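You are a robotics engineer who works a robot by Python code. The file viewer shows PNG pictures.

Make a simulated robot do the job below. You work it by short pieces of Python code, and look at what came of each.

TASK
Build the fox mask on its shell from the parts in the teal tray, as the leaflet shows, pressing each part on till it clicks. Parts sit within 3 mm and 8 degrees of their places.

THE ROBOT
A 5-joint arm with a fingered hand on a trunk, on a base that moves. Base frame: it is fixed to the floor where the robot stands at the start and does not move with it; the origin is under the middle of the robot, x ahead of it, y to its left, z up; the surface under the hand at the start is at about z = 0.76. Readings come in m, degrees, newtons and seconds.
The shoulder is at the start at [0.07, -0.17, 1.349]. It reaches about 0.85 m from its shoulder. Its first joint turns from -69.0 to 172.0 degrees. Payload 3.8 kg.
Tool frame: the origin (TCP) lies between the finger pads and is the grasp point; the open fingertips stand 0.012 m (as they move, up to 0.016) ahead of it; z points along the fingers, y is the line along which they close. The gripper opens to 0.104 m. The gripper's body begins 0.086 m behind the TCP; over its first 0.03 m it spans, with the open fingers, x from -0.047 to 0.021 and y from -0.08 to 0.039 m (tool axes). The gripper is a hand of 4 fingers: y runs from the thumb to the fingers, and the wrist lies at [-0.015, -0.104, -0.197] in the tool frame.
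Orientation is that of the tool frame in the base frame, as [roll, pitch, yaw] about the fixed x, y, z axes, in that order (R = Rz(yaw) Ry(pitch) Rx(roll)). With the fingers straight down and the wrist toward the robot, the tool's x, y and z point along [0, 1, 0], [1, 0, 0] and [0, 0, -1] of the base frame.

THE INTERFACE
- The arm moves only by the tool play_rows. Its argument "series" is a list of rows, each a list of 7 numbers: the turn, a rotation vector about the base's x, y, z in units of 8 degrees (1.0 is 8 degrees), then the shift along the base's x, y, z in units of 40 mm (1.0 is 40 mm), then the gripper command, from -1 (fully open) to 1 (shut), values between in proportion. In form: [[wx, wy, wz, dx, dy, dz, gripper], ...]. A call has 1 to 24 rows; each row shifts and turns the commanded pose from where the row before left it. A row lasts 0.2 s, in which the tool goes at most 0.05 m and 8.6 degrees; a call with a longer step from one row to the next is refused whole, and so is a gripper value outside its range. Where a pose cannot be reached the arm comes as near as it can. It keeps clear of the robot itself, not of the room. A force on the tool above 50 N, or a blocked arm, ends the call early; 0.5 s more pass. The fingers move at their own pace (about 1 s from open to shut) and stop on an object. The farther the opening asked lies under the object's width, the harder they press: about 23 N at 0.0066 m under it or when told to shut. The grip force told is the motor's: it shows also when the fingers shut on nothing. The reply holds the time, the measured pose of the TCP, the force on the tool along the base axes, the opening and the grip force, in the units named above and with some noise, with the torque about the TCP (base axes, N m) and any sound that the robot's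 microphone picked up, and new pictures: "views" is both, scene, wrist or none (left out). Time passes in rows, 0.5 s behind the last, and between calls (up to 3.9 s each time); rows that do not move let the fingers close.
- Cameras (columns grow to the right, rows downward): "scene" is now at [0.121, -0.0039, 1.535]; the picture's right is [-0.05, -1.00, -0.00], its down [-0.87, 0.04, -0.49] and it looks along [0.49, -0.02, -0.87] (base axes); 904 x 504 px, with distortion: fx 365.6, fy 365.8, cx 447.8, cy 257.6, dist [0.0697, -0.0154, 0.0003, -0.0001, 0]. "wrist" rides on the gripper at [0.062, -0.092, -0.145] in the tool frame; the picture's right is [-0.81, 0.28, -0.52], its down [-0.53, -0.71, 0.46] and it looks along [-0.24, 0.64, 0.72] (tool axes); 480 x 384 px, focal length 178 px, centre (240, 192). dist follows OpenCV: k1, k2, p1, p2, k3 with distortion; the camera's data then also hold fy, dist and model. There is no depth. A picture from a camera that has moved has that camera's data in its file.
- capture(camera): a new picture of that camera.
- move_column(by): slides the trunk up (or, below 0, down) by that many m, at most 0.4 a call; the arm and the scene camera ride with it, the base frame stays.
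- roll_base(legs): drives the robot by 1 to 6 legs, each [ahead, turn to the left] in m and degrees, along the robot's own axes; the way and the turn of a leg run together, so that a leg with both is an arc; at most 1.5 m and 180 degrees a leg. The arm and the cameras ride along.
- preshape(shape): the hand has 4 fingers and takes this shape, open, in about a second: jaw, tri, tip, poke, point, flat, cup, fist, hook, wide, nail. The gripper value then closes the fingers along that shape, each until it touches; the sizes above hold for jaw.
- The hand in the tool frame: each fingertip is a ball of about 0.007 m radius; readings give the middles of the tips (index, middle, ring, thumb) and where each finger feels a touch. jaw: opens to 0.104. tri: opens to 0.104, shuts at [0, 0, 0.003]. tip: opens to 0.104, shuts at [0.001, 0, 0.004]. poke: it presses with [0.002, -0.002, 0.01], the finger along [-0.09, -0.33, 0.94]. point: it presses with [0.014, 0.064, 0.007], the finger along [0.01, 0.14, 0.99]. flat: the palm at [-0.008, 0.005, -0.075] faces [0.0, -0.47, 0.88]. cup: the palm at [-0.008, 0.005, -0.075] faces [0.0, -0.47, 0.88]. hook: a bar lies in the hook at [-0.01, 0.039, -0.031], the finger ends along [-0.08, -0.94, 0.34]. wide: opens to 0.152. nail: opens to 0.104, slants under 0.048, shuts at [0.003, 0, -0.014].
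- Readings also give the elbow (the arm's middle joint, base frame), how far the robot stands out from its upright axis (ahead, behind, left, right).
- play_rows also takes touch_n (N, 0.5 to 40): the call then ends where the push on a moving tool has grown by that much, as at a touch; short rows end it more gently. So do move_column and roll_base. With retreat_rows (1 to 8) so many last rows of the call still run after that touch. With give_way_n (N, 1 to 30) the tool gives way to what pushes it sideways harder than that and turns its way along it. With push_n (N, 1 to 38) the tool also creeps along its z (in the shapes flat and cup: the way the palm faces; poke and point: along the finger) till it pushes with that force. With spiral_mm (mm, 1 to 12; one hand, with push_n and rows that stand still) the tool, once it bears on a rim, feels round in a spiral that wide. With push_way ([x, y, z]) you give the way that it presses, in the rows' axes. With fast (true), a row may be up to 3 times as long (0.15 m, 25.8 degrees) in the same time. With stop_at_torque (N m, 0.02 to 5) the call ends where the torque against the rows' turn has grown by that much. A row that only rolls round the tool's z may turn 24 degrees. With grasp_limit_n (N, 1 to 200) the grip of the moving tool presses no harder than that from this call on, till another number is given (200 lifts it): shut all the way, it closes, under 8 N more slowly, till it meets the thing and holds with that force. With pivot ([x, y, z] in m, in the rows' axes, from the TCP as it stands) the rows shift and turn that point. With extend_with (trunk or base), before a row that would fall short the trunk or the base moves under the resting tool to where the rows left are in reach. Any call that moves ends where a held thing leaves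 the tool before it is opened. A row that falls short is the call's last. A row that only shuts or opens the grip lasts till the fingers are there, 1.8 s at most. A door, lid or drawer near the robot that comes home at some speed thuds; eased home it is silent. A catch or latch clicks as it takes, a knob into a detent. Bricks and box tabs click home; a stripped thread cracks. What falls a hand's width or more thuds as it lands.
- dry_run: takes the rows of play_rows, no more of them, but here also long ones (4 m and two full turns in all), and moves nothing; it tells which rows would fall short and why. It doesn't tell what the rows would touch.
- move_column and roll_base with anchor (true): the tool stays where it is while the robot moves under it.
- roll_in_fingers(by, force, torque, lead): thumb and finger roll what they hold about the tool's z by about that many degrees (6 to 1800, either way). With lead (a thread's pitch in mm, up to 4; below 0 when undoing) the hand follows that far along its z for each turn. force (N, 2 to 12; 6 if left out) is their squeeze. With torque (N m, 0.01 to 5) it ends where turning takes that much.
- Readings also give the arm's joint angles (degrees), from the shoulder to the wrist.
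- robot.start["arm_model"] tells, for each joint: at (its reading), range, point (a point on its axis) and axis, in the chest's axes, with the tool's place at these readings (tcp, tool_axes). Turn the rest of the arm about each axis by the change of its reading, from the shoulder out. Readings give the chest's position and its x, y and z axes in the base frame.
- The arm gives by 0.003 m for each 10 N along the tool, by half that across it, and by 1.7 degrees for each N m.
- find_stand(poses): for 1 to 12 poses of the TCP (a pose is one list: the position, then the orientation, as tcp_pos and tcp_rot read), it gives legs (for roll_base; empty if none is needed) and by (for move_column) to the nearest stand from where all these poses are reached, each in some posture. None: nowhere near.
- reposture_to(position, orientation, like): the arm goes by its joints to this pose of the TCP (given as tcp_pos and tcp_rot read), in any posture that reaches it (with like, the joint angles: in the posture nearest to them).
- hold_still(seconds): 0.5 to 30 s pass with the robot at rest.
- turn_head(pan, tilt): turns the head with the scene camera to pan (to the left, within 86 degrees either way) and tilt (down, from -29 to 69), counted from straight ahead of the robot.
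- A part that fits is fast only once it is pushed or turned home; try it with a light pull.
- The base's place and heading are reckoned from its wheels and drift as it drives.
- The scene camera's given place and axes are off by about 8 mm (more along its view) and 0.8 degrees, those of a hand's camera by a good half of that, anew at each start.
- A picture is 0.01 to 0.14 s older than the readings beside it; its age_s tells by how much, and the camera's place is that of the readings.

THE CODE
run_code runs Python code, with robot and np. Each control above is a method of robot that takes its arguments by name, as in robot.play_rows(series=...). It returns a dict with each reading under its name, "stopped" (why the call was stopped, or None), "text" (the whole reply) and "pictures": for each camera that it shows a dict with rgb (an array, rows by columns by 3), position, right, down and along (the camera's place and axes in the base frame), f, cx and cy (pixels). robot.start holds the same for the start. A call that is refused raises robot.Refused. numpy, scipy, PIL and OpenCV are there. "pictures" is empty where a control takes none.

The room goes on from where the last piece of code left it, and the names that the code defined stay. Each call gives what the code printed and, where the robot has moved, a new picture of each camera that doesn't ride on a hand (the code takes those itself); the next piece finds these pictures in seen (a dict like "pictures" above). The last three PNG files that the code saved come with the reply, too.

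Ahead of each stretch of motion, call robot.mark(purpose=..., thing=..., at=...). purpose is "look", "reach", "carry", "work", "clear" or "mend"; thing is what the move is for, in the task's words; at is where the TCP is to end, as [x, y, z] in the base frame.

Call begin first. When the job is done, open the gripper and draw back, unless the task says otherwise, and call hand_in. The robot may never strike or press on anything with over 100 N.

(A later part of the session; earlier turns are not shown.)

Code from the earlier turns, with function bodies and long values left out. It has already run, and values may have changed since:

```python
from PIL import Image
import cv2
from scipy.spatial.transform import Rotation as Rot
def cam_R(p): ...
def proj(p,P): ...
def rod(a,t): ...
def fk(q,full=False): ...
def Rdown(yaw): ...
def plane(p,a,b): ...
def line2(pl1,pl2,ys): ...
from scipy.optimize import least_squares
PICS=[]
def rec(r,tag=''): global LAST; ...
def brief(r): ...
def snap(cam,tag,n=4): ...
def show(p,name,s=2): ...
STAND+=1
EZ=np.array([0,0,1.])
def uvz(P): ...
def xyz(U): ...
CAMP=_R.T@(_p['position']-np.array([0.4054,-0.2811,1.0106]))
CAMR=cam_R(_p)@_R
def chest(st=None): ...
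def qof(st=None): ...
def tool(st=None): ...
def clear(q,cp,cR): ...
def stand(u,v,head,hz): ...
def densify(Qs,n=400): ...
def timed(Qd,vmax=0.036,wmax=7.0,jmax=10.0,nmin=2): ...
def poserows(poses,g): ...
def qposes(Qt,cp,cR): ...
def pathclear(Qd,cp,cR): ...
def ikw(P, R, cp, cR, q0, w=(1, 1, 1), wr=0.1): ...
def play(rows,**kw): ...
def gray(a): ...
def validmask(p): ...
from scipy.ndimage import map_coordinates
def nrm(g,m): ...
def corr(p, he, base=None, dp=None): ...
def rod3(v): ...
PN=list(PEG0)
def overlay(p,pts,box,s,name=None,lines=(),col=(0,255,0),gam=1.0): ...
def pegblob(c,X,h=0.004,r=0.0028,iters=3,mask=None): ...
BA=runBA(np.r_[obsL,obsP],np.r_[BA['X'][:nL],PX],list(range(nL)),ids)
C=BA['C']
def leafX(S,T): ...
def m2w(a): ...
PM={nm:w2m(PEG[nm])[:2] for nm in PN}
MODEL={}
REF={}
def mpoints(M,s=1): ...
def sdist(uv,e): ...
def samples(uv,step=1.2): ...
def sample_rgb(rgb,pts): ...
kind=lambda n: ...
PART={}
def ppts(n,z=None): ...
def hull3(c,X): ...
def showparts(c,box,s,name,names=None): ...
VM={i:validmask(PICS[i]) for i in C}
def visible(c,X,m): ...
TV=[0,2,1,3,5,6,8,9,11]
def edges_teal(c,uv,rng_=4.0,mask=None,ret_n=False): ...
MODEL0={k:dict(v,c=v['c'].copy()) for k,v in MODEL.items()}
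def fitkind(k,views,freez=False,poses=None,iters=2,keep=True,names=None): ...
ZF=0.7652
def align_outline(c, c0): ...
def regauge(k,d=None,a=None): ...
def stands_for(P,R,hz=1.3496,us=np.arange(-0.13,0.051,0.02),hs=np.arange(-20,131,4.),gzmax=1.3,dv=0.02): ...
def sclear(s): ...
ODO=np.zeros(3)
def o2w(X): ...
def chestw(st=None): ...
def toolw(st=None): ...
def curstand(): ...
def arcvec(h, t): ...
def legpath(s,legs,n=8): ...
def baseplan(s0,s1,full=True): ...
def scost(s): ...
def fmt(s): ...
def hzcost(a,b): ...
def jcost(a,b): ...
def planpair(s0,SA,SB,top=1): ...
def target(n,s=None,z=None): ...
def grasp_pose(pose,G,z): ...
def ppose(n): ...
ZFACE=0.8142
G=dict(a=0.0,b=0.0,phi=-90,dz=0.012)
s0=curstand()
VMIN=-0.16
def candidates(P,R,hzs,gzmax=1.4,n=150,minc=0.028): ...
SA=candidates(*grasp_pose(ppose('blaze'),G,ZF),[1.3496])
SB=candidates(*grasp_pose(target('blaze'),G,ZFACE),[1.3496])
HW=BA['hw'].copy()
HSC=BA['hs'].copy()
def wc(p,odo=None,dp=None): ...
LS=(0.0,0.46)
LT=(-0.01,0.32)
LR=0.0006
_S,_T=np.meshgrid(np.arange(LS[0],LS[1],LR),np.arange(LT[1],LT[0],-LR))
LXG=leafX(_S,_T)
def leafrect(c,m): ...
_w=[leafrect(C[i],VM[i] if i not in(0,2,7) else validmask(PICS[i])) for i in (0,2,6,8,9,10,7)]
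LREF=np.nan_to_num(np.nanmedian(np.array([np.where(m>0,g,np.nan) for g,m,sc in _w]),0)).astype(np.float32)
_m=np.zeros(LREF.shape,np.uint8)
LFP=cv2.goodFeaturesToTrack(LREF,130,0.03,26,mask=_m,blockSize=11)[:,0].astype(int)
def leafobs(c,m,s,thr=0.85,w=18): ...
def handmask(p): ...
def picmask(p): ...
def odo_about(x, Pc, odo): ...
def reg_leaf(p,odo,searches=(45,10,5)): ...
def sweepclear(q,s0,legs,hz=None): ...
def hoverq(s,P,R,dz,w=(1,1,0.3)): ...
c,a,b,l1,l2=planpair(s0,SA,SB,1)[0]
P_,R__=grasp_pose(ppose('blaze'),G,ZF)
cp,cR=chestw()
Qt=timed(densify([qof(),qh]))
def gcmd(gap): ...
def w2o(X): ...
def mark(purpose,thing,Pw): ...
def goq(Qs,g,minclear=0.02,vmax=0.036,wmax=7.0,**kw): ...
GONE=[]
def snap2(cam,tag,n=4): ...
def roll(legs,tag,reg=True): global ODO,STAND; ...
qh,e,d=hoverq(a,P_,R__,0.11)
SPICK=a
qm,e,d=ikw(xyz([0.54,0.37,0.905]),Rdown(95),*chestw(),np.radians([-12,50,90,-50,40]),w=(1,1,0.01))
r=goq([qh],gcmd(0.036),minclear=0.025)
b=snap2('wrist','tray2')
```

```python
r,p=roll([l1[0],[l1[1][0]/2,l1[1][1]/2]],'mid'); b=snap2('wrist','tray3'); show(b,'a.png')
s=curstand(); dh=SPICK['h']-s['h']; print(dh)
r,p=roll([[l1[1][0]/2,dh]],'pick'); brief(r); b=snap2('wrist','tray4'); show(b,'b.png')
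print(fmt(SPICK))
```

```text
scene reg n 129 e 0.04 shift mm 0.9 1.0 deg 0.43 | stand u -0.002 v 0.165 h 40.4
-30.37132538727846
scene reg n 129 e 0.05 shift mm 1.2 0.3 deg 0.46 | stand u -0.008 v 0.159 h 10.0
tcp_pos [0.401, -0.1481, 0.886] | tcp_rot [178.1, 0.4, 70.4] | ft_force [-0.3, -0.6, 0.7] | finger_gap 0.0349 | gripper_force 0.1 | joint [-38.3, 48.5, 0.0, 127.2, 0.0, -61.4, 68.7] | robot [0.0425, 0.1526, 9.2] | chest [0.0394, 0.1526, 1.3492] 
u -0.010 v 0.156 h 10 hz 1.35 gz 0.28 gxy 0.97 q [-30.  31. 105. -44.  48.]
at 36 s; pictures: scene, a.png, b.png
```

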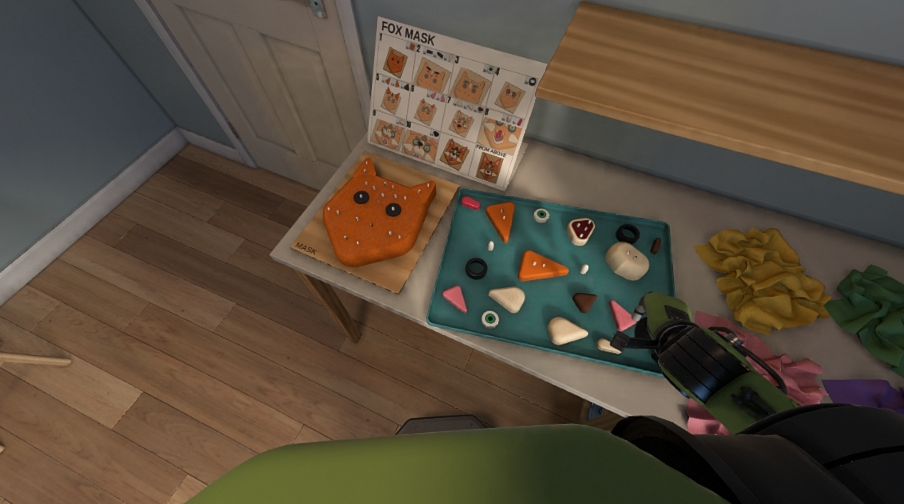

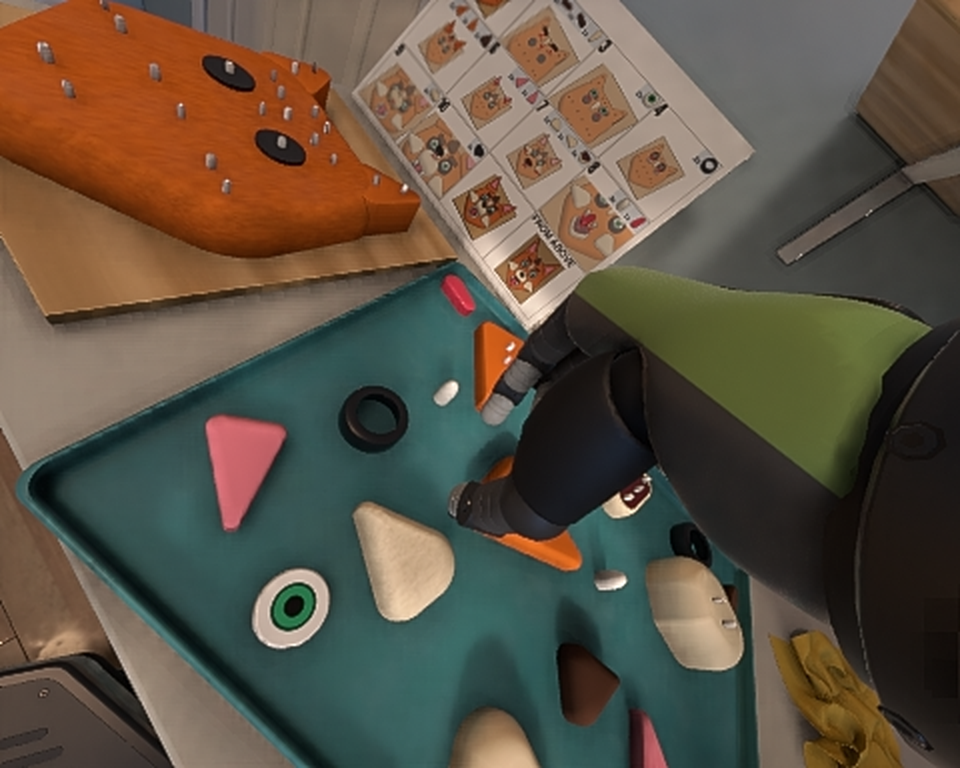

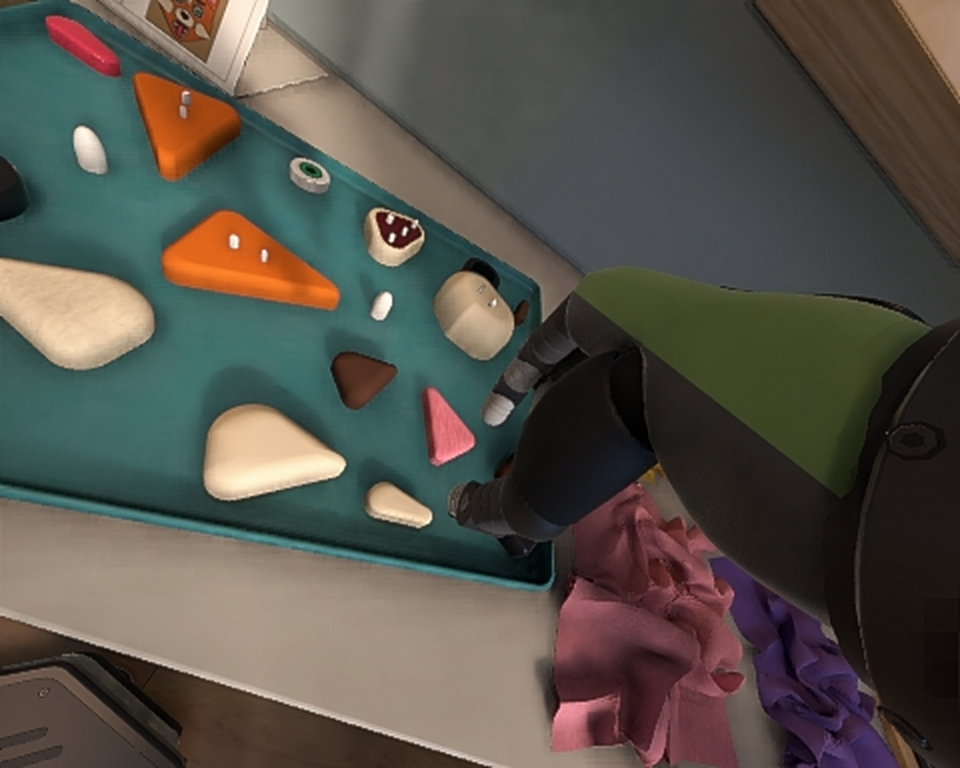

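```python
def pegX(nm): return m2w(np.r_[PM[nm],0.8181])
COVERED=set()
def reg_wrist(p,odo=None,parts=True,pegs=True,leaf=True,extra_mask=None,verbose=True,skip=()):
    odo=p['odo'] if odo is None else odo; m=picmask(p)
    if extra_mask is not None: m=m*extra_mask
    base=wc(p,odo); Pc=base['position']+0.18*base['along']
    def cam(x):
        c=wc(p,odo_about(x[:3],Pc,odo)); M=cam_R(c)@rod3(np.r_[x[3:5],0]).T; c.update(position=c['position']+[0,0,x[5]],right=M[0],down=M[1],along=M[2]); return c
    x=np.zeros(6); names=[n for n in PART if n not in p['gone'] and n not in skip] if parts else []
    PP={n:ppts(n) for n in names}
    for it,rg in enumerate((4,2.5,2)):
        c=cam(x); E={n:edges_teal(c,proj(c,X),rg,m) for n,X in PP.items() if visible(c,X,m)}; E={n:e for n,e in E.items() if len(e)>10}
        L=leafobs(c,m,10 if it==0 else 5,0.88) if leaf else np.zeros((0,5)); PG=[]
        if pegs:
            for nm in PN:
                if nm in p.get('covered',()) or nm.startswith('eye'): continue
                bl=pegblob(c,pegX(nm),mask=m)
                if bl is not None and bl[2]<0.08 and 0.3<bl[1]<1.5 and np.linalg.norm(bl[0]-proj(c,pegX(nm)))<rg+1: PG.append(np.r_[pegX(nm),bl[0]])
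        PG=np.array(PG).reshape(-1,5)
        def f(x,split=False):
            c=cam(x); r=[np.concatenate([sdist(proj(c,PP[n]),e) for n,e in E.items()]+[np.zeros(0)])/1.2,(proj(c,L[:,:3])-L[:,3:]).ravel()/0.6,(proj(c,PG[:,:3])-PG[:,3:]).ravel()/0.25]
            if split: return r
            r=np.concatenate(r); r=np.sign(r)*np.sqrt(2*(np.sqrt(1+r*r)-1))
            return np.r_[r,x/[0.003,0.003,0.008,0.0015,0.0015,0.0007]]
        x=least_squares(f,x,x_scale=[1e-3,1e-3,3e-3,1e-3,1e-3,1e-3],max_nfev=8).x
    r=f(x,True); c=cam(x); c['gone']=p['gone']
    if verbose: print('reg',p['id'],'x',(x*[1e3,1e3,57.3,57.3,57.3,1e3]).round(2),'parts',len(E),'leaf',len(L),'pegs',len(PG),'res',[round(float(np.median(np.abs(a))*s),2) for a,s in zip(r,(1.2,0.6,0.25)) if len(a)])
    return c,odo_about(x[:3],Pc,odo),m
def addview(p,**kw):
    c,o,m=reg_wrist(p,**kw); C[p['id']]=c; VM[p['id']]=m
    if p['id'] not in TV: TV.append(p['id'])
    return c,o
for p in PICS[12:]:
    if p['cam']=='wrist': c,o=addview(p)
for k in MODEL:
    M,z,ps,err=fitkind(k,TV); regauge(k); M=MODEL[k]
    print(k,'h %.1f rt %.1f rz %.1f err %.2f'%(M['h']*1e3,M['rt']*1e3,M['rz']*1e3,np.mean(list(err.values()))),((M['c'][:,:2]+REF[k])*1e3).round(1).tolist(),(M['c'][:,2]*1e3).round(1),np.round(align_outline(M['c'],MODEL0[k]['c'])[2:],2))
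showparts(c,(0,0,300,300),4,'a.png')
rim=line2(plane(c,(0,246.5),(250,290)),plane(C[0],(345,315),(550,325.5)),[0.1,-0.14]); print('rim',rim,ppose('blaze'))
```

```text
reg 12 x [ 0.24 -1.44  0.13  0.04  0.05  1.  ] parts 9 leaf 46 pegs 2 res [0.19, 0.06, 0.46]
reg 13 x [ 1.09  0.27 -0.08 -0.09 -0.05  0.19] parts 6 leaf 12 pegs 8 res [0.29, 0.04, 0.12]
reg 15 x [ 0.63  1.17  0.08 -0.11 -0.    0.13] parts 11 leaf 111 pegs 13 res [0.2, 0.04, 0.11]
reg 17 x [-0.99  0.12  0.03  0.01 -0.14  0.29] parts 16 leaf 2 pegs 0 res [0.2, 0.21]
brow h 14.5 rt 3.7 rz 4.5 err 0.21 [[35.2, 29.9], [40.9, 58.1]] [7.8 6.2] [0.66 0.23]
blaze h 13.9 rt 4.1 rz 1.9 err 0.19 [[27.8, -0.0], [-4.0, -0.0]] [10.4  5.4] [-1.02  0.59]
eye h 14.9 rt 7.3 rz 4.2 err 0.27 [[-2.2, 43.7]] [18.] [1.01 0.  ]
ring h 17.9 rt 1.1 rz 3.7 err 0.18 [[-2.2, 43.7]] [24.6] [0.6 0. ]
ear h 22.0 rt 8.6 rz 7.7 err 0.22 [[152.7, 105.3], [56.4, 97.6], [80.6, 54.3]] [ 6.5 12.4 13.8] [0.51 0.55]
tri h 22.1 rt 11.5 rz 11.9 err 0.20 [[91.5, 0.0], [58.2, 12.5], [58.2, -12.5]] [ 4.9 10.5 10.5] [-0.08  0.62]
pink h 15.0 rt 7.3 rz 2.9 err 0.23 [[126.9, 97.9], [71.5, 92.0], [84.3, 67.0]] [4.1 6.9 7.2] [-0.06  0.59]
cheek h 26.4 rt 12.8 rz 17.5 err 0.25 [[-69.3, 125.0], [-56.9, 74.5], [-76.3, 69.7]] [ 5.4 22.2 14.8] [0.52 0.39]
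mouth h 21.9 rt 2.5 rz 7.1 err 0.19 [[-110.8, 18.4], [-110.8, -18.4], [-128.9, 0.0]] [19.2 19.2 19.7] [0.22 0.35]
tongue h 13.4 rt 1.8 rz 3.6 err 0.15 [[-106.4, -0.0], [-134.7, -0.0]] [ 9.9 12.3] [0.08 0.08]
fang h 28.6 rt 6.4 rz 15.0 err 0.23 [[-109.0, 22.7]] [6.9] [0.43 0.  ]
muzzle h 51.6 rt 20.7 rz 29.0 err 0.25 [[-60.9, 18.5], [-60.9, -18.5], [-46.0, -0.0]] [27.2 27.2 18.4] [1.19 0.38]
nose h 15.6 rt 3.9 rz 2.0 err 0.19 [[-51.8, 10.8], [-51.8, -10.8], [-62.5, -0.0]] [8.4 8.4 8.5] [-0.47  0.35]
rim [array([0.3941, 0.1   , 0.7791]), array([ 0.3717, -0.14  ,  0.7783])] (np.float64(0.40749534809226995), np.float64(-0.14270886284555018), np.float64(1.3093762720024515))
at 36 s; pictures: a.png
```

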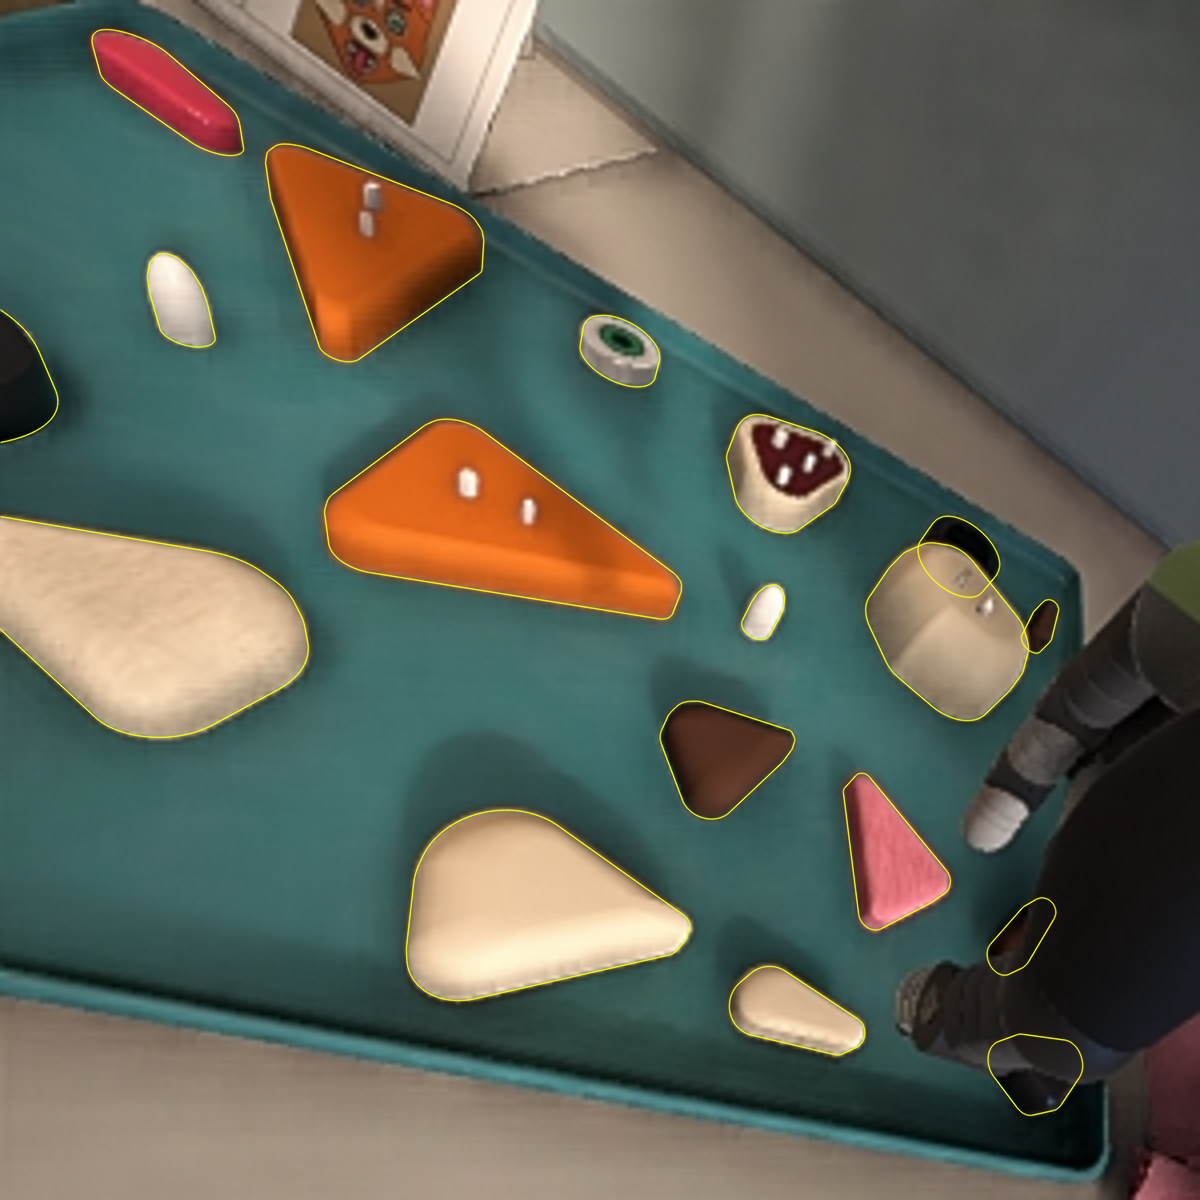

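```python
def tool_from_pic(p):
    R=(CAMR.T@cam_R(p)).T; return np.array(p['position'])-R@CAMP,R
for p in PICS:
    if p['cam']=='wrist':
        P1,R1=tool_from_pic(p); P2,R2=tool(p['state']); cp,cR=chest(p['state']); P3,R3=qposes([qof(p['state'])],cp,cR)[0]
        print(p['id'],((P1-P2)*1e3).round(1),Rot.from_matrix(R1@R2.T).as_rotvec(degrees=True).round(2),'| fk',((P3-P2)*1e3).round(1),Rot.from_matrix(R3@R2.T).as_rotvec(degrees=True).round(2))
ODO=o
def cartq(Ps,Rs,w=(1,1,0.5),q0=None,step=0.012):
    cp,cR=chestw(); q=qof() if q0 is None else q0; p,R=fk(q); P0=cR@p+cp; R0=cR@R; Qs=[]
    for P1,R1 in zip(Ps,Rs):
        n=max(1,int(np.ceil(np.linalg.norm(P1-P0)/step))); rv=Rot.from_matrix(R1@R0.T).as_rotvec()
        for t in np.linspace(0,1,n+1)[1:]:
            q,e,d=ikw(P0+(P1-P0)*t,rod3(rv*t)@R0,cp,cR,q,w=w); Qs.append(q)
            assert d<0.0005,('ik',d)
        P0,R0=P1,R1
    return Qs,e
Pg,Rg=grasp_pose(ppose('blaze'),G,ZF)
print('grasp res',cartq([Pg],[Rg])[1])
Qs,e=cartq([Pg+[0,0,0.022]],[Rg]); print(e)
r=goq(Qs,gcmd(0.029),minclear=None); brief(r); print(r['fingertips']); print((toolw()[0]-Pg)*1e3)
b=snap2('wrist','blaze_above'); c,o,m=reg_wrist(b)
ft=np.array(r['fingertips']); Pt,Rt=toolw()
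overlay(c,[Pt+Rt@ft[0],Pt+Rt@ft[3]],(170,170,300,290),8,'a.png',lines=[hull3(c,ppts('blaze'))]);
```

```text
1 [0. 0. 0.] [ 0. -0.  0.] | fk [-0.3  0.4  1. ] [-0.01 -0.    0.  ]
3 [-0.7 -0.4 -0.4] [-0.01  0.09 -0.05] | fk [ 0.  -0.4  0.8] [ 0.02 -0.01  0.12]
5 [ 0.1 -2.   0.2] [ 0.02  0.01 -0.25] | fk [-0.1 -0.  -0.6] [ 0.04  0.06 -0.17]
6 [1.  0.3 2.2] [-0.12  0.09  0.01] | fk [-0.2 -1.3  0.5] [-0.18  0.03 -0.02]
8 [ 0.9 -1.1  1.1] [-0.    0.2  -0.16] | fk [-0.2 -1.5 -0.1] [-0.12  0.07 -0.08]
9 [ 0.3 -0.3  1.6] [-0.06 -0.11 -0.02] | fk [-1.  -1.1  0.9] [-0.06 -0.06  0.07]
10 [ 0.5 -0.6  0.4] [ 0.22 -0.09  0.09] | fk [-0.  -1.4  0.1] [ 0.13 -0.    0.06]
12 [ 1.7  0.  -0.3] [ 0.06 -0.07 -0.1 ] | fk [ 0.4 -1.7 -0.1] [-0.03 -0.02  0.03]
13 [-0.1 -0.5  0.2] [-0.15 -0.15 -0.17] | fk [ 0.1 -1.3  0.5] [-0.1  -0.12 -0.06]
15 [-0.4 -2.  -0.7] [ 0.08 -0.01 -0.3 ] | fk [-0.2 -1.2 -0.2] [-0.04 -0.02 -0.14]
17 [ 0.8 -0.4  0.6] [-0.05  0.07 -0.05] | fk [-0.1 -0.5  0.4] [-0.07  0.03 -0.02]
grasp res [0.0431 0.0414 0.0923]
[-0.1767 -0.191  -0.3658]
err mm [ 1.2 -2.1  3.2] deg [-0.07  0.05 -0.23] dq [ 0.   0.3  0.3 -0.4  0.3] rows 5 
tcp_pos [0.4025, -0.1511, 0.8024] | tcp_rot [179.8, 0.2, 73.5] | ft_force [-0.6, -0.4, 0.0] | finger_gap 0.0278 | gripper_force 0.1 | joint [-32.4, 34.8, 0.0, 110.1, 0.0, -47.6, 52.3] | robot [0.0425, 0.1526, 9.2] | chest [0.0399, 0.1528, 1.3492] 
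    joints allow a turn about the tool's z of : [0.0, 0.0]
[[0.0005, 0.0206, 0.0043], [-0.0084, -0.0028, -0.0475], [-0.0248, -0.0074, -0.056], [-0.0001, -0.0211, 0.0036]]
[ 1.1951 -2.0915 25.2   ]
reg 18 x [ 1.37  0.05 -0.02  0.01 -0.08 -0.27] parts 11 leaf 0 pegs 0 res [0.25]
at 38 s; pictures: scene, a.png
```

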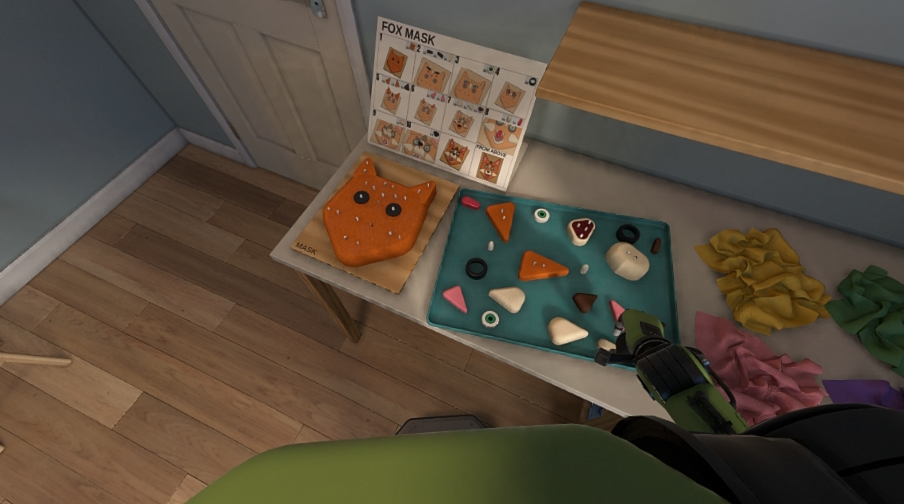

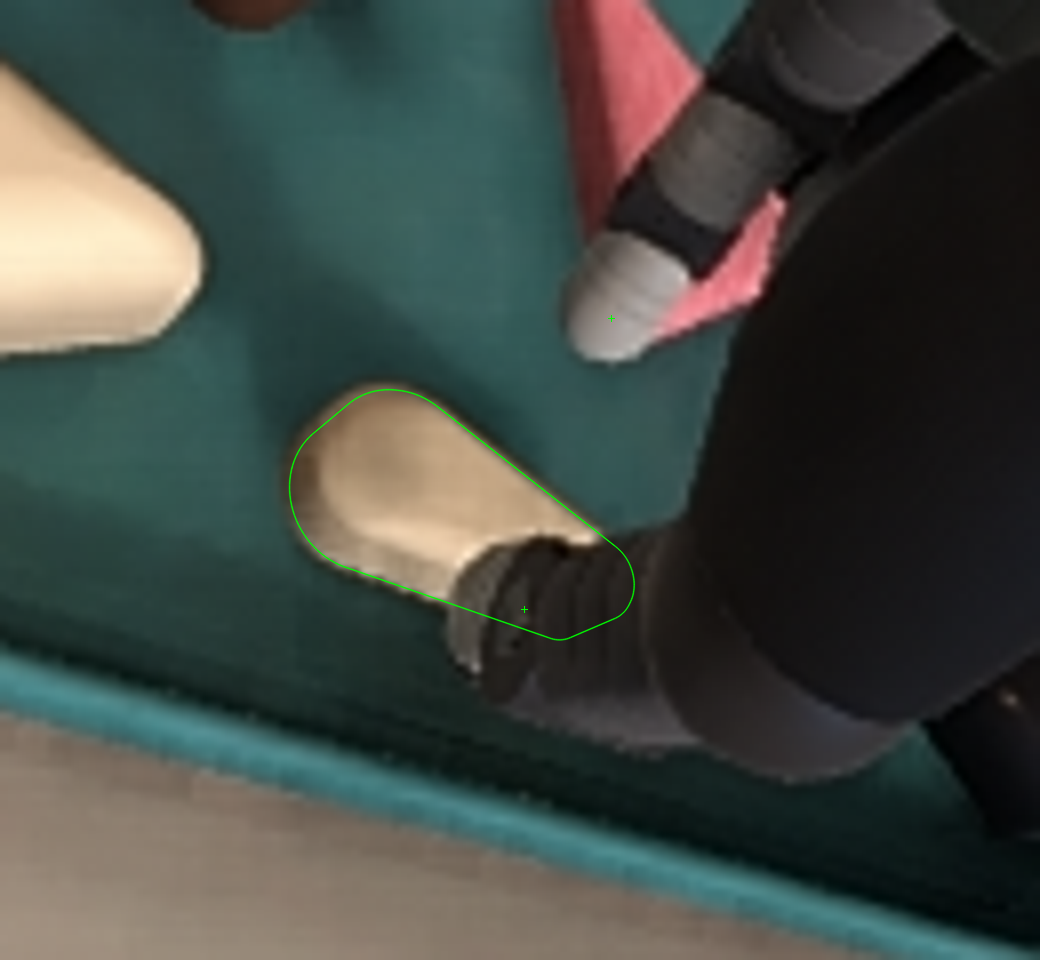

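```python
for k in range(4):
    p=robot.capture(camera='wrist')['pictures']['wrist']; P1,R1=tool_from_pic(p); print(((o2w(P1)-Pg)*1e3).round(2),Rot.from_matrix(rod(EZ,ODO[2])@R1@Rg.T).as_rotvec(degrees=True).round(2),p['age_s'])
P1,R1=tool_from_pic(b); print(((o2w(P1)-Pg)*1e3).round(2))
r=robot.dry_run(series=[[0,0,0,0,0,0,gcmd(0.029)]]); print(r['text'])
Pt,Rt=tool(); print(Pt+ft@Rt.T)
```

```text
[ 0.79 -0.76 24.54] [-0.33 -0.12 -0.63] 0.029
[ 0.79 -0.76 24.54] [-0.33 -0.12 -0.63] 0.029
[ 0.79 -0.76 24.54] [-0.33 -0.12 -0.63] 0.029
[ 0.79 -0.76 24.54] [-0.33 -0.12 -0.63] 0.029
[ 0.79 -0.76 24.54]
every row is in reach
fingertips at the last pose, as now bent (base frame): [[0.422, -0.155, 0.797], [0.396, -0.157, 0.848], [0.388, -0.171, 0.857], [0.381, -0.143, 0.797]]
[[ 0.4224 -0.1565  0.7982]
 [ 0.3973 -0.1582  0.8499]
 [ 0.3882 -0.1725  0.8585]
 [ 0.3822 -0.1452  0.7987]]
at 38 s; pictures: scene
```

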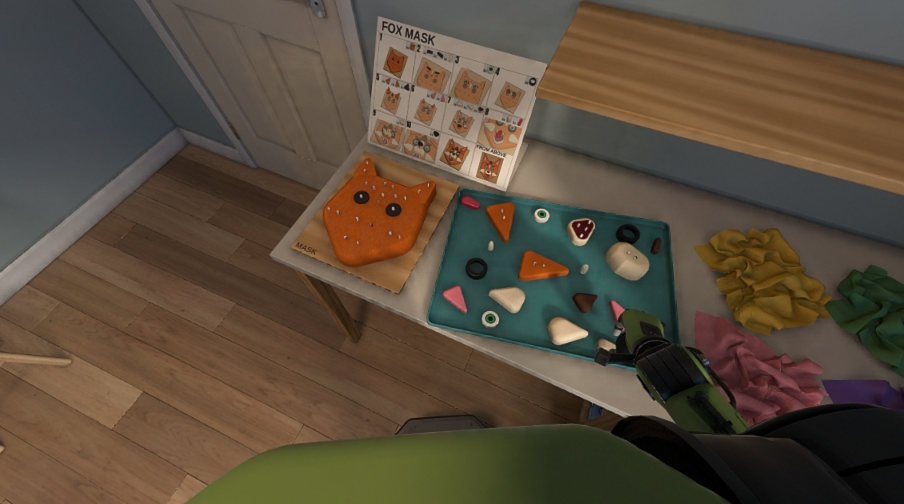

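```python
CT=corr(dict(position=CAMP,right=CAMR[0],down=CAMR[1],along=CAMR[2],f=178.1,cx=240.,cy=192.),HW) # calibrated camera in the tool frame
def tool_from_cam(c):
    R=(cam_R(CT).T@cam_R(c)).T; return np.array(c['position'])-R@CT['position'],R
def look(tag,n=3,**kw):
    global NOW,ODO,CAM,PIC,MASK
    PIC=snap2('wrist',tag,n); PIC['covered']=set(COVERED); CAM,o,MASK=reg_wrist(PIC,**kw); ODO=o; NOW=tool_from_cam(CAM); return CAM
def effchest():
    p,R=fk(qof()); cR=NOW[1]@R.T; return NOW[0]-cR@p,cR
def relpath(Ps,Rs,w=(1,1,0.5),step=0.012):
    cp,cR=effchest(); q=qof(); P0,R0=NOW; Qs=[q]
    for P1,R1 in zip(Ps,Rs):
        n=max(1,int(np.ceil(np.linalg.norm(P1-P0)/step))); rv=Rot.from_matrix(R1@R0.T).as_rotvec()
        for t in np.linspace(0,1,n+1)[1:]:
            q,e,d=ikw(P0+(P1-P0)*t,rod3(rv*t)@R0,cp,cR,q,w=w); Qs.append(q); assert d<0.0005,('ik',d)
        P0,R0=P1,R1
    return Qs,e,cp,cR
def torows(ps,g):
    Ro=rod(EZ,-ODO[2]); return poserows([(Ro@p,Ro@R) for p,R in ps],g)
def move(Ps,Rs,g,w=(1,1,0.5),vmax=0.03,settle=1,pre=(),post=(),nmin=2,quiet=False,**kw):
    global NOW
    Qs,e,cp,cR=relpath(Ps,Rs,w); Qt=timed(densify(Qs,120),vmax,nmin=nmin); ps=qposes(Qt,cp,cR)
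    if np.ndim(g)==1 and len(g)==2: gl=g[1]; g=np.linspace(g[0],g[1],len(ps))[1:]
    else: gl=g
    rows=[[0]*6+[float(a)] for a in pre]+torows(ps,g)+[[0]*6+[float(a)] for a in post]+[[0]*6+[float(post[-1] if len(post) else gl)]]*settle
    r=play(rows,**kw); NOW=ps[-1] if not r['stopped'] else toolw()
    if not quiet: print('move res',e.round(2),'reading-plan mm',((toolw()[0]-ps[-1][0])*1e3).round(1),'F',r['ft_force'],'gap',r['finger_gap'],r['gripper_force'],'|',r['stopped'] or '',extras(r))
    return r
def extras(r):
    known=set(robot.start.keys())|{'tag',"joints allow a turn about the tool's z of "}
    return {k:r[k] for k in r if k not in known}
ODO=o; NOW=tool_from_cam(c); print((NOW[0]-Pg)*1e3)
r=move([Pg+[0,0,0.008],Pg+[0,0,-0.006]],[Rg,Rg],gcmd(0.029),vmax=0.003,touch_n=2.0,settle=0); print(r['text'])
c=look('blaze_touch'); print('tool z above floor',(NOW[0][2]-ZF)*1e3,(NOW[0]-Pg)*1e3)
overlay(c,[],(170,170,300,290),8,'a.png',lines=[hull3(c,ppts('blaze'))]);
```

```text
[ 2.3479 -0.6713 24.3457]
move res [0.1  0.1  0.22] reading-plan mm [0.5 0.  5.7] F [1.0, -0.9, 0.7] gap 0.0283 0.1 | stopped in row 11: the force on the tool changed by as much as was asked; the commanded pose now lies on the row's line, as far along as the tool got {'touch': [[0.0031, 0.023, 0.012], None, None, [-0.001, -0.0322, -0.0012]], "joints allow a turn about the tool's z of": [0.0, 0.0], 'stopped in row 11': "the force on the tool changed by as much as was asked; the commanded pose now lies on the row's line, as far along as the tool got"}
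time_s: 40.7
tcp_pos: [0.4005, -0.149, 0.7769]
tcp_rot: [-179.7, 0.0, 74.3]
ft_force: [1.0, -0.9, 0.7]
torque: [-0.02, 0.01, 0.01]
finger_gap: 0.0283
gripper_force: 0.1
shape: tip
fingertips: [[0.0005, 0.0206, 0.0043], [-0.0084, -0.0028, -0.0475], [-0.0248, -0.0074, -0.056], [-0.0001, -0.0211, 0.0036]]
touch: [[0.0031, 0.023, 0.012], -, -, [-0.001, -0.0322, -0.0012]]
joint angles: [-31.0, 31.8, 0.0, 104.9, 0.0, -43.4, 48.9]
elbow: [0.0423, -0.1968, 1.0866]
joints allow a turn about the tool's z of: [0.0, 0.0]
trunk travel left (down, up): [-0.802, 0.138]
robot x, y, heading: [0.0425, 0.1526, 9.2]
stands out: [0.355, 0.272, 0.309, 0.417]
chest position: [0.0399, 0.1528, 1.3491]
chest axes: [[0.9875, 0.1579, 0.0], [-0.1579, 0.9875, 0.0002], [0.0, -0.0002, 1.0]]
head pan, tilt: [-2.8, 60.7]
stopped in row 11: the force on the tool changed by as much as was asked; the commanded pose now lies on the row's line, as far along as the tool got
reg 19 x [ 0.42  1.03  0.05  0.07 -0.08 -0.11] parts 9 leaf 0 pegs 0 res [0.27]
tool z above floor 11.611740105300083 [-0.0475  0.0884 -0.3883]
at 41 s; pictures: scene, a.png
```

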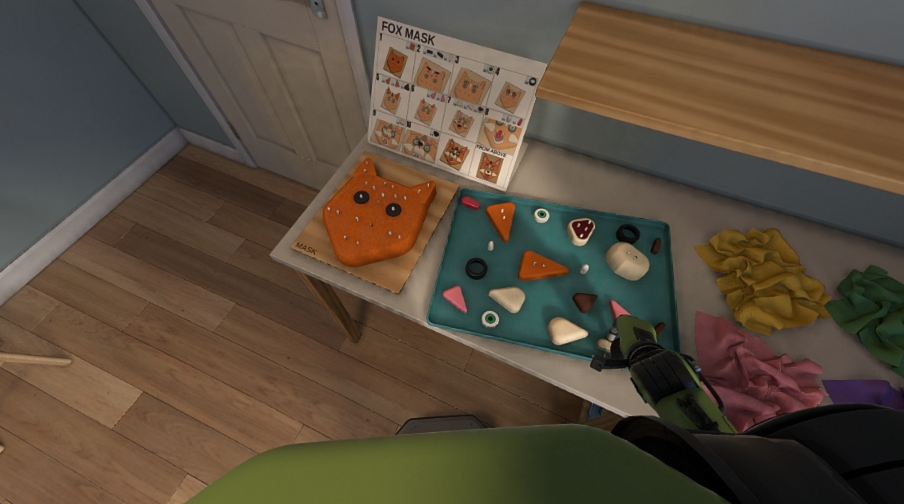

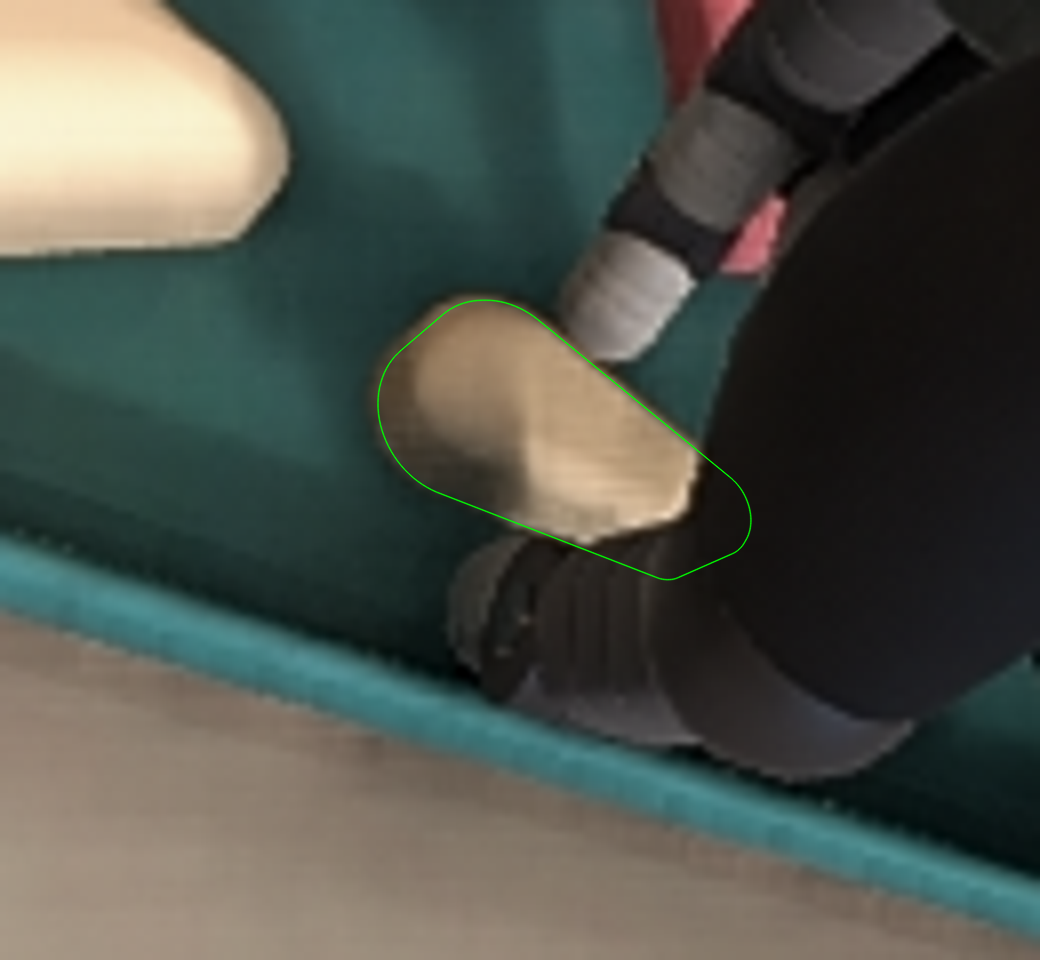

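```python
Pg2=NOW[0]+[0,0,0.0015]
r=move([Pg2],[Rg],gcmd(0.029),settle=0,post=[1.0,1.0],nmin=1,grasp_limit_n=15); print(r['fingertips'])
c=look('blaze_grip',skip=['blaze']); ZGRIP=NOW[0][2]-ZF; print('z',ZGRIP)
i1=overlay(c,[],(190,180,290,270),6,lines=[hull3(c,ppts('blaze'))])
mark('carry','cream blaze',grasp_pose(target('blaze'),G,ZFACE)[0])
GONE.append('blaze'); GRIP0=(NOW[0].copy(),NOW[1].copy())
r=move([Pg2+[0,0,0.05]],[Rg],1.0,vmax=0.015); print(r['fingertips'])
c=look('blaze_lift')
X=(ppts('blaze')-GRIP0[0])@GRIP0[1]@NOW[1].T+NOW[0]
i2=overlay(c,[],(190,180,290,270),6,lines=[hull3(c,X)]); Image.fromarray(np.hstack([i1,i2])).save('a.png')
```

```text
move res [0.07 0.07 0.15] reading-plan mm [ 0.2  0.9 -0.9] F [-0.7, 0.5, 0.3] gap 0.0142 15.4 |  {'mean force': [0.02, -0.16, 0.1], 'touch': [[0.0016, 0.0091, 0.0041], None, None, [0.0005, -0.0087, 0.0033]], "joints allow a turn about the tool's z of": [0.0, 0.0]}
[[0.0012, 0.0137, 0.0045], [-0.0092, -0.0035, -0.0515], [-0.0244, -0.007, -0.0582], [0.0002, -0.0124, 0.0016]]
reg 20 x [-0.44 -0.83  0.07  0.07 -0.01 -0.47] parts 9 leaf 0 pegs 0 res [0.26]
z 0.012359452157961415
move res [-0.46 -0.6  -0.9 ] reading-plan mm [-0.6  1.3 -0.4] F [0.5, 0.6, -0.8] gap 0.014 15.3 |  {'touch': [[0.0009, 0.0089, 0.0045], None, None, [-0.0004, -0.0074, 0.0036]], "joints allow a turn about the tool's z of": [0.0, 0.0]}
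[[0.0012, 0.0137, 0.0045], [-0.0085, -0.0032, -0.0584], [-0.0254, -0.0055, -0.065], [0.0002, -0.0124, 0.0016]]
reg 21 x [-1.1   0.09 -0.1  -0.03 -0.04 -1.13] parts 12 leaf 0 pegs 0 res [0.19]
at 44 s; pictures: scene, a.png
```

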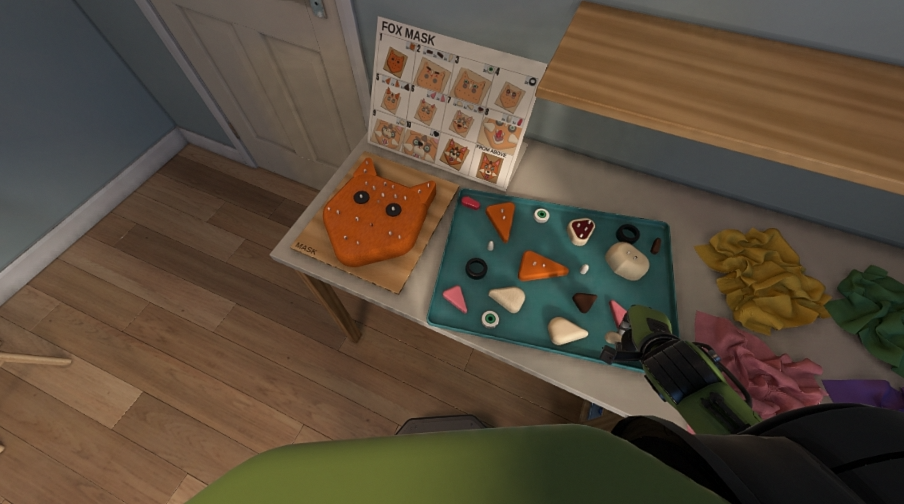

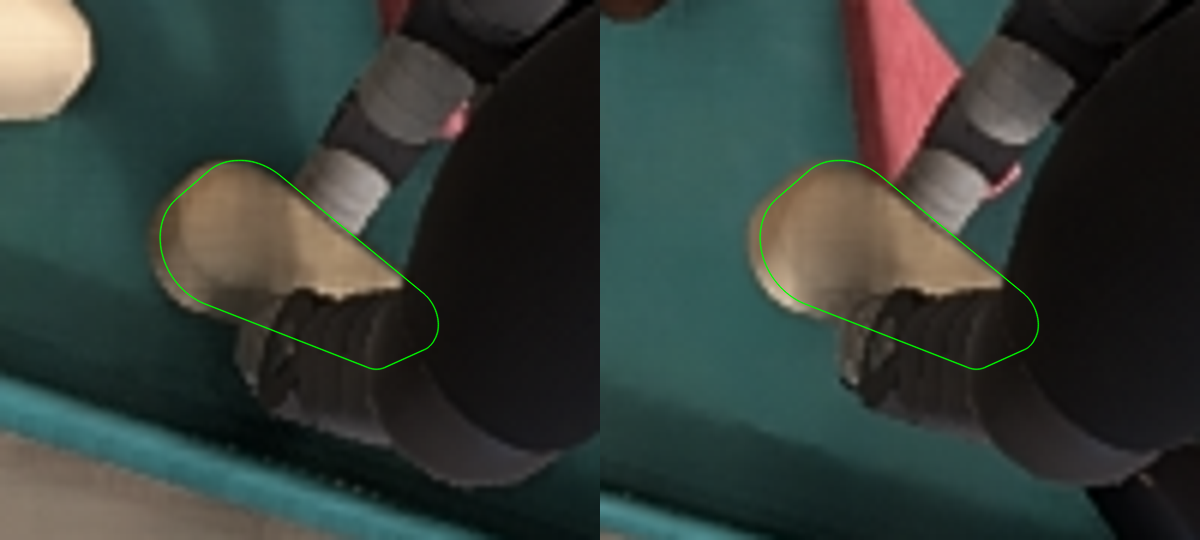

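```python
for i in (18,19): addview(PICS[i],verbose=False)
def refit(k,quiet=False):
    M,z,ps,err=fitkind(k,TV); regauge(k); M=MODEL[k]
    if not quiet: print(k,'h %.1f rt %.1f rz %.1f err %.2f'%(M['h']*1e3,M['rt']*1e3,M['rz']*1e3,np.mean(list(err.values()))),((M['c'][:,:2]+REF[k])*1e3).round(1).tolist(),(M['c'][:,2]*1e3).round(1),np.round(align_outline(M['c'],MODEL0[k]['c'])[2:],2))
refit('blaze')
def edges_any(c,uv,rng_=3.0,mask=None,minc=22):
    P0,n=samples(uv,1.0); t=np.arange(-rng_-3,rng_+3.01,0.25); pts=P0[:,None]+n[:,None]*t[None,:,None]
    col=sample_rgb(c['rgb'],pts); ok=np.ones(pts.shape[:2],bool) if mask is None else map_coordinates(mask.astype(np.float32),[pts[...,1],pts[...,0]],order=0,mode='constant')>0
    out=[]
    for i in range(len(P0)):
        g=np.zeros(len(t)); g[4:-4]=np.linalg.norm(col[i,8:]-col[i,:-8],axis=1); g*=np.exp(-0.5*(t/(1.2*rng_))**2)*(np.abs(t)<=rng_); j=int(g.argmax())
        if j-9<0 or j+10>len(t) or not ok[i,j-9:j+10].all(): continue
        ci=col[i,j-9:j-5].mean(0); co=col[i,j+6:j+10].mean(0); d=co-ci
        if np.linalg.norm(d)<minc: continue
        al=(col[i]-ci)@d/(d@d); c2=np.nonzero((al[:-1]<0.5)&(al[1:]>=0.5))[0]; c2=c2[np.abs(c2-j)<=5]
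        if not len(c2): continue
        j=c2[np.argmin(np.abs(c2-j))]; out.append(P0[i]+n[i]*(t[j]+0.25*(0.5-al[j])/(al[j+1]-al[j])))
    return np.array(out).reshape(-1,2)
def tightmask(p):
    m=np.ones((384,480),np.uint8); m[:2]=0;m[-2:]=0;m[:,:2]=0;m[:,-2:]=0
    cv2.fillPoly(m,[np.array([(278,150),(288,131),(310,128),(480,155),(480,384),(411,320),(336,260),(322,238),(280,200)])],0)
    ft=np.array(p['state']['fingertips']); u=proj(CT,ft[3])
    for t in np.linspace(0,1,14): cv2.circle(m,tuple(np.round(u*(1-t)+np.array((290,222))*t).astype(int).tolist()),int(11+20*t),0,-1)
    return m
def inhand(n,pics,T,prior=(0.004,0.004,0.15,0.012,0.012,0.0004),edger=None,rngs=(4,3,2),name='a.png',half=55,sc=6):
    # T=(R,t): part frame (origin under REF, on its underside) in the tool frame
    pts=mpoints(MODEL[kind(n)],PART[n]['s']); R0,t0=T; x=np.zeros(6); up=R0[:,2]; ex=np.cross(np.array([0,1.,0]),up); ex/=np.linalg.norm(ex); ey=np.cross(up,ex); piv=np.array([0,0,0.004])
    def Tx(x): dR=rod3(x[2]*up+x[3]*ex+x[4]*ey); return dR@R0,dR@(t0-piv)+piv+x[0]*ex+x[1]*ey+x[5]*up
    def X(x): R,t=Tx(x); return pts@R.T+t
    cams=[dict(CT,rgb=p['rgb']) for p in pics]; ms=[tightmask(p) for p in pics]
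    for rg in rngs:
        E=[(edger or edges_teal)(c,proj(CT,X(x)),rg,m) for c,m in zip(cams,ms)]; Ea=np.vstack(E)
        def f(x):
            r=sdist(proj(CT,X(x)),Ea)/0.3; r=np.sign(r)*np.sqrt(np.log1p(r*r))*0.6/np.sqrt(len(pics)); return np.r_[r,x/prior]
        s=least_squares(f,x,x_scale=[1e-3,1e-3,.03,.03,.03,1e-3],diff_step=None,max_nfev=20); x=s.x
    sd=np.sqrt(np.diag(np.linalg.inv(s.jac.T@s.jac))); k=[1e3,1e3,57.3,57.3,57.3,1e3]
    print('inhand d',(x*k).round(2),'sd',(sd*k).round(2),'n',[len(e) for e in E],'res',[round(float(np.median(np.abs(sdist(proj(CT,X(x)),e)))),2) for e in E if len(e)])
    if name:
        u=proj(CT,X(x)).mean(0).astype(int); box=(u[0]-half,u[1]-half,u[0]+half,u[1]+half); ims=[]
        for c,e in zip(cams,E):
            im=overlay(c,[],box,sc,lines=[hull3(CT,X(x))],gam=0.7)
            for a in e: cv2.circle(im,tuple(np.round((a-box[:2]+.5)*sc-.5).astype(int).tolist()),1,(255,0,0),-1)
            ims.append(im)
        Image.fromarray(np.hstack(ims)).save(name)
    return Tx(x)
def T_from(n,toolpose):
    x,y,th=ppose(n); P,R=toolpose; return R.T@rod(EZ,th),R.T@(np.array([x,y,ZF])-P)
TH_=inhand('blaze',[PICS[20],PICS[21]],T_from('blaze',GRIP0)); print(TH_)
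def seatpose(n,T,zs,s=None,pose=None):
    x,y,th=pose or target(n,s); Rp=rod(EZ,th); R=Rp@T[0].T; return np.array([x,y,zs])-R@T[1],R
Pp,Rp=seatpose('blaze',TH_,ZFACE); print(Pp,Rot.from_matrix(Rp).as_euler('xyz',degrees=True))
def planone(s0,S,top=3):
    res=sorted(((baseplan(s0,b,False)[0]+scost(b)+hzcost(s0,b)+jcost(s0,b),j) for j,b in enumerate(S)))[:25]; out=[]
    for c,j in res: c1,l=baseplan(s0,S[j]); out.append((c1+scost(S[j])+hzcost(s0,S[j])+jcost(s0,S[j]),S[j],l))
    out.sort(key=lambda a:a[0]); return out[:top]
s0=curstand(); SB=candidates(Pp,Rp,[s0['hz']]); PL=planone(s0,SB,4)
for c_,b_,l in PL: print(round(c_,2),fmt(b_),np.round(l,2).tolist())
```

```text
blaze h 13.9 rt 4.1 rz 1.9 err 0.19 [[27.8, -0.0], [-4.0, -0.0]] [10.4  5.4] [-1.02  0.59]
inhand d [-1.74 -2.07 -2.03 -0.02 -0.05  0.05] sd [0.2  1.01 4.95 0.68 0.66 0.39] n [41, 35] res [0.17, 0.12]
(array([[ 0.9993,  0.0376,  0.002 ],
       [ 0.0376, -0.9993, -0.0017],
       [ 0.002 ,  0.0018, -1.    ]]), array([ 0.0023, -0.001 ,  0.0123]))
[0.6962 0.388  0.8265] [-179.9015   -0.1166  -15.6703]
1.67 u -0.130 v 0.548 h 40 hz 1.35 gz 0.89 gxy 1.90 q [ 25.  34.  46. -99. 124.] [[0.0, 79.1], [0.41, 0.0], [0.0, -49.11]]
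1.68 u -0.130 v 0.515 h 43 hz 1.35 gz 0.96 gxy 2.09 q [ 28.  34.  42. -98. 125.] [[0.0, 80.62], [0.38, 0.0], [0.0, -47.63]]
1.69 u -0.130 v 0.584 h 37 hz 1.35 gz 0.86 gxy 1.80 q [ 23.  34.  50. -99. 122.] [[0.0, 77.73], [0.44, 0.0], [0.0, -50.74]]
1.72 u -0.130 v 0.621 h 34 hz 1.35 gz 0.86 gxy 1.74 q [ 22.  34.  52. -98. 120.] [[0.0, 76.52], [0.48, 0.0], [0.0, -52.52]]
at 44 s; pictures: a.png
```

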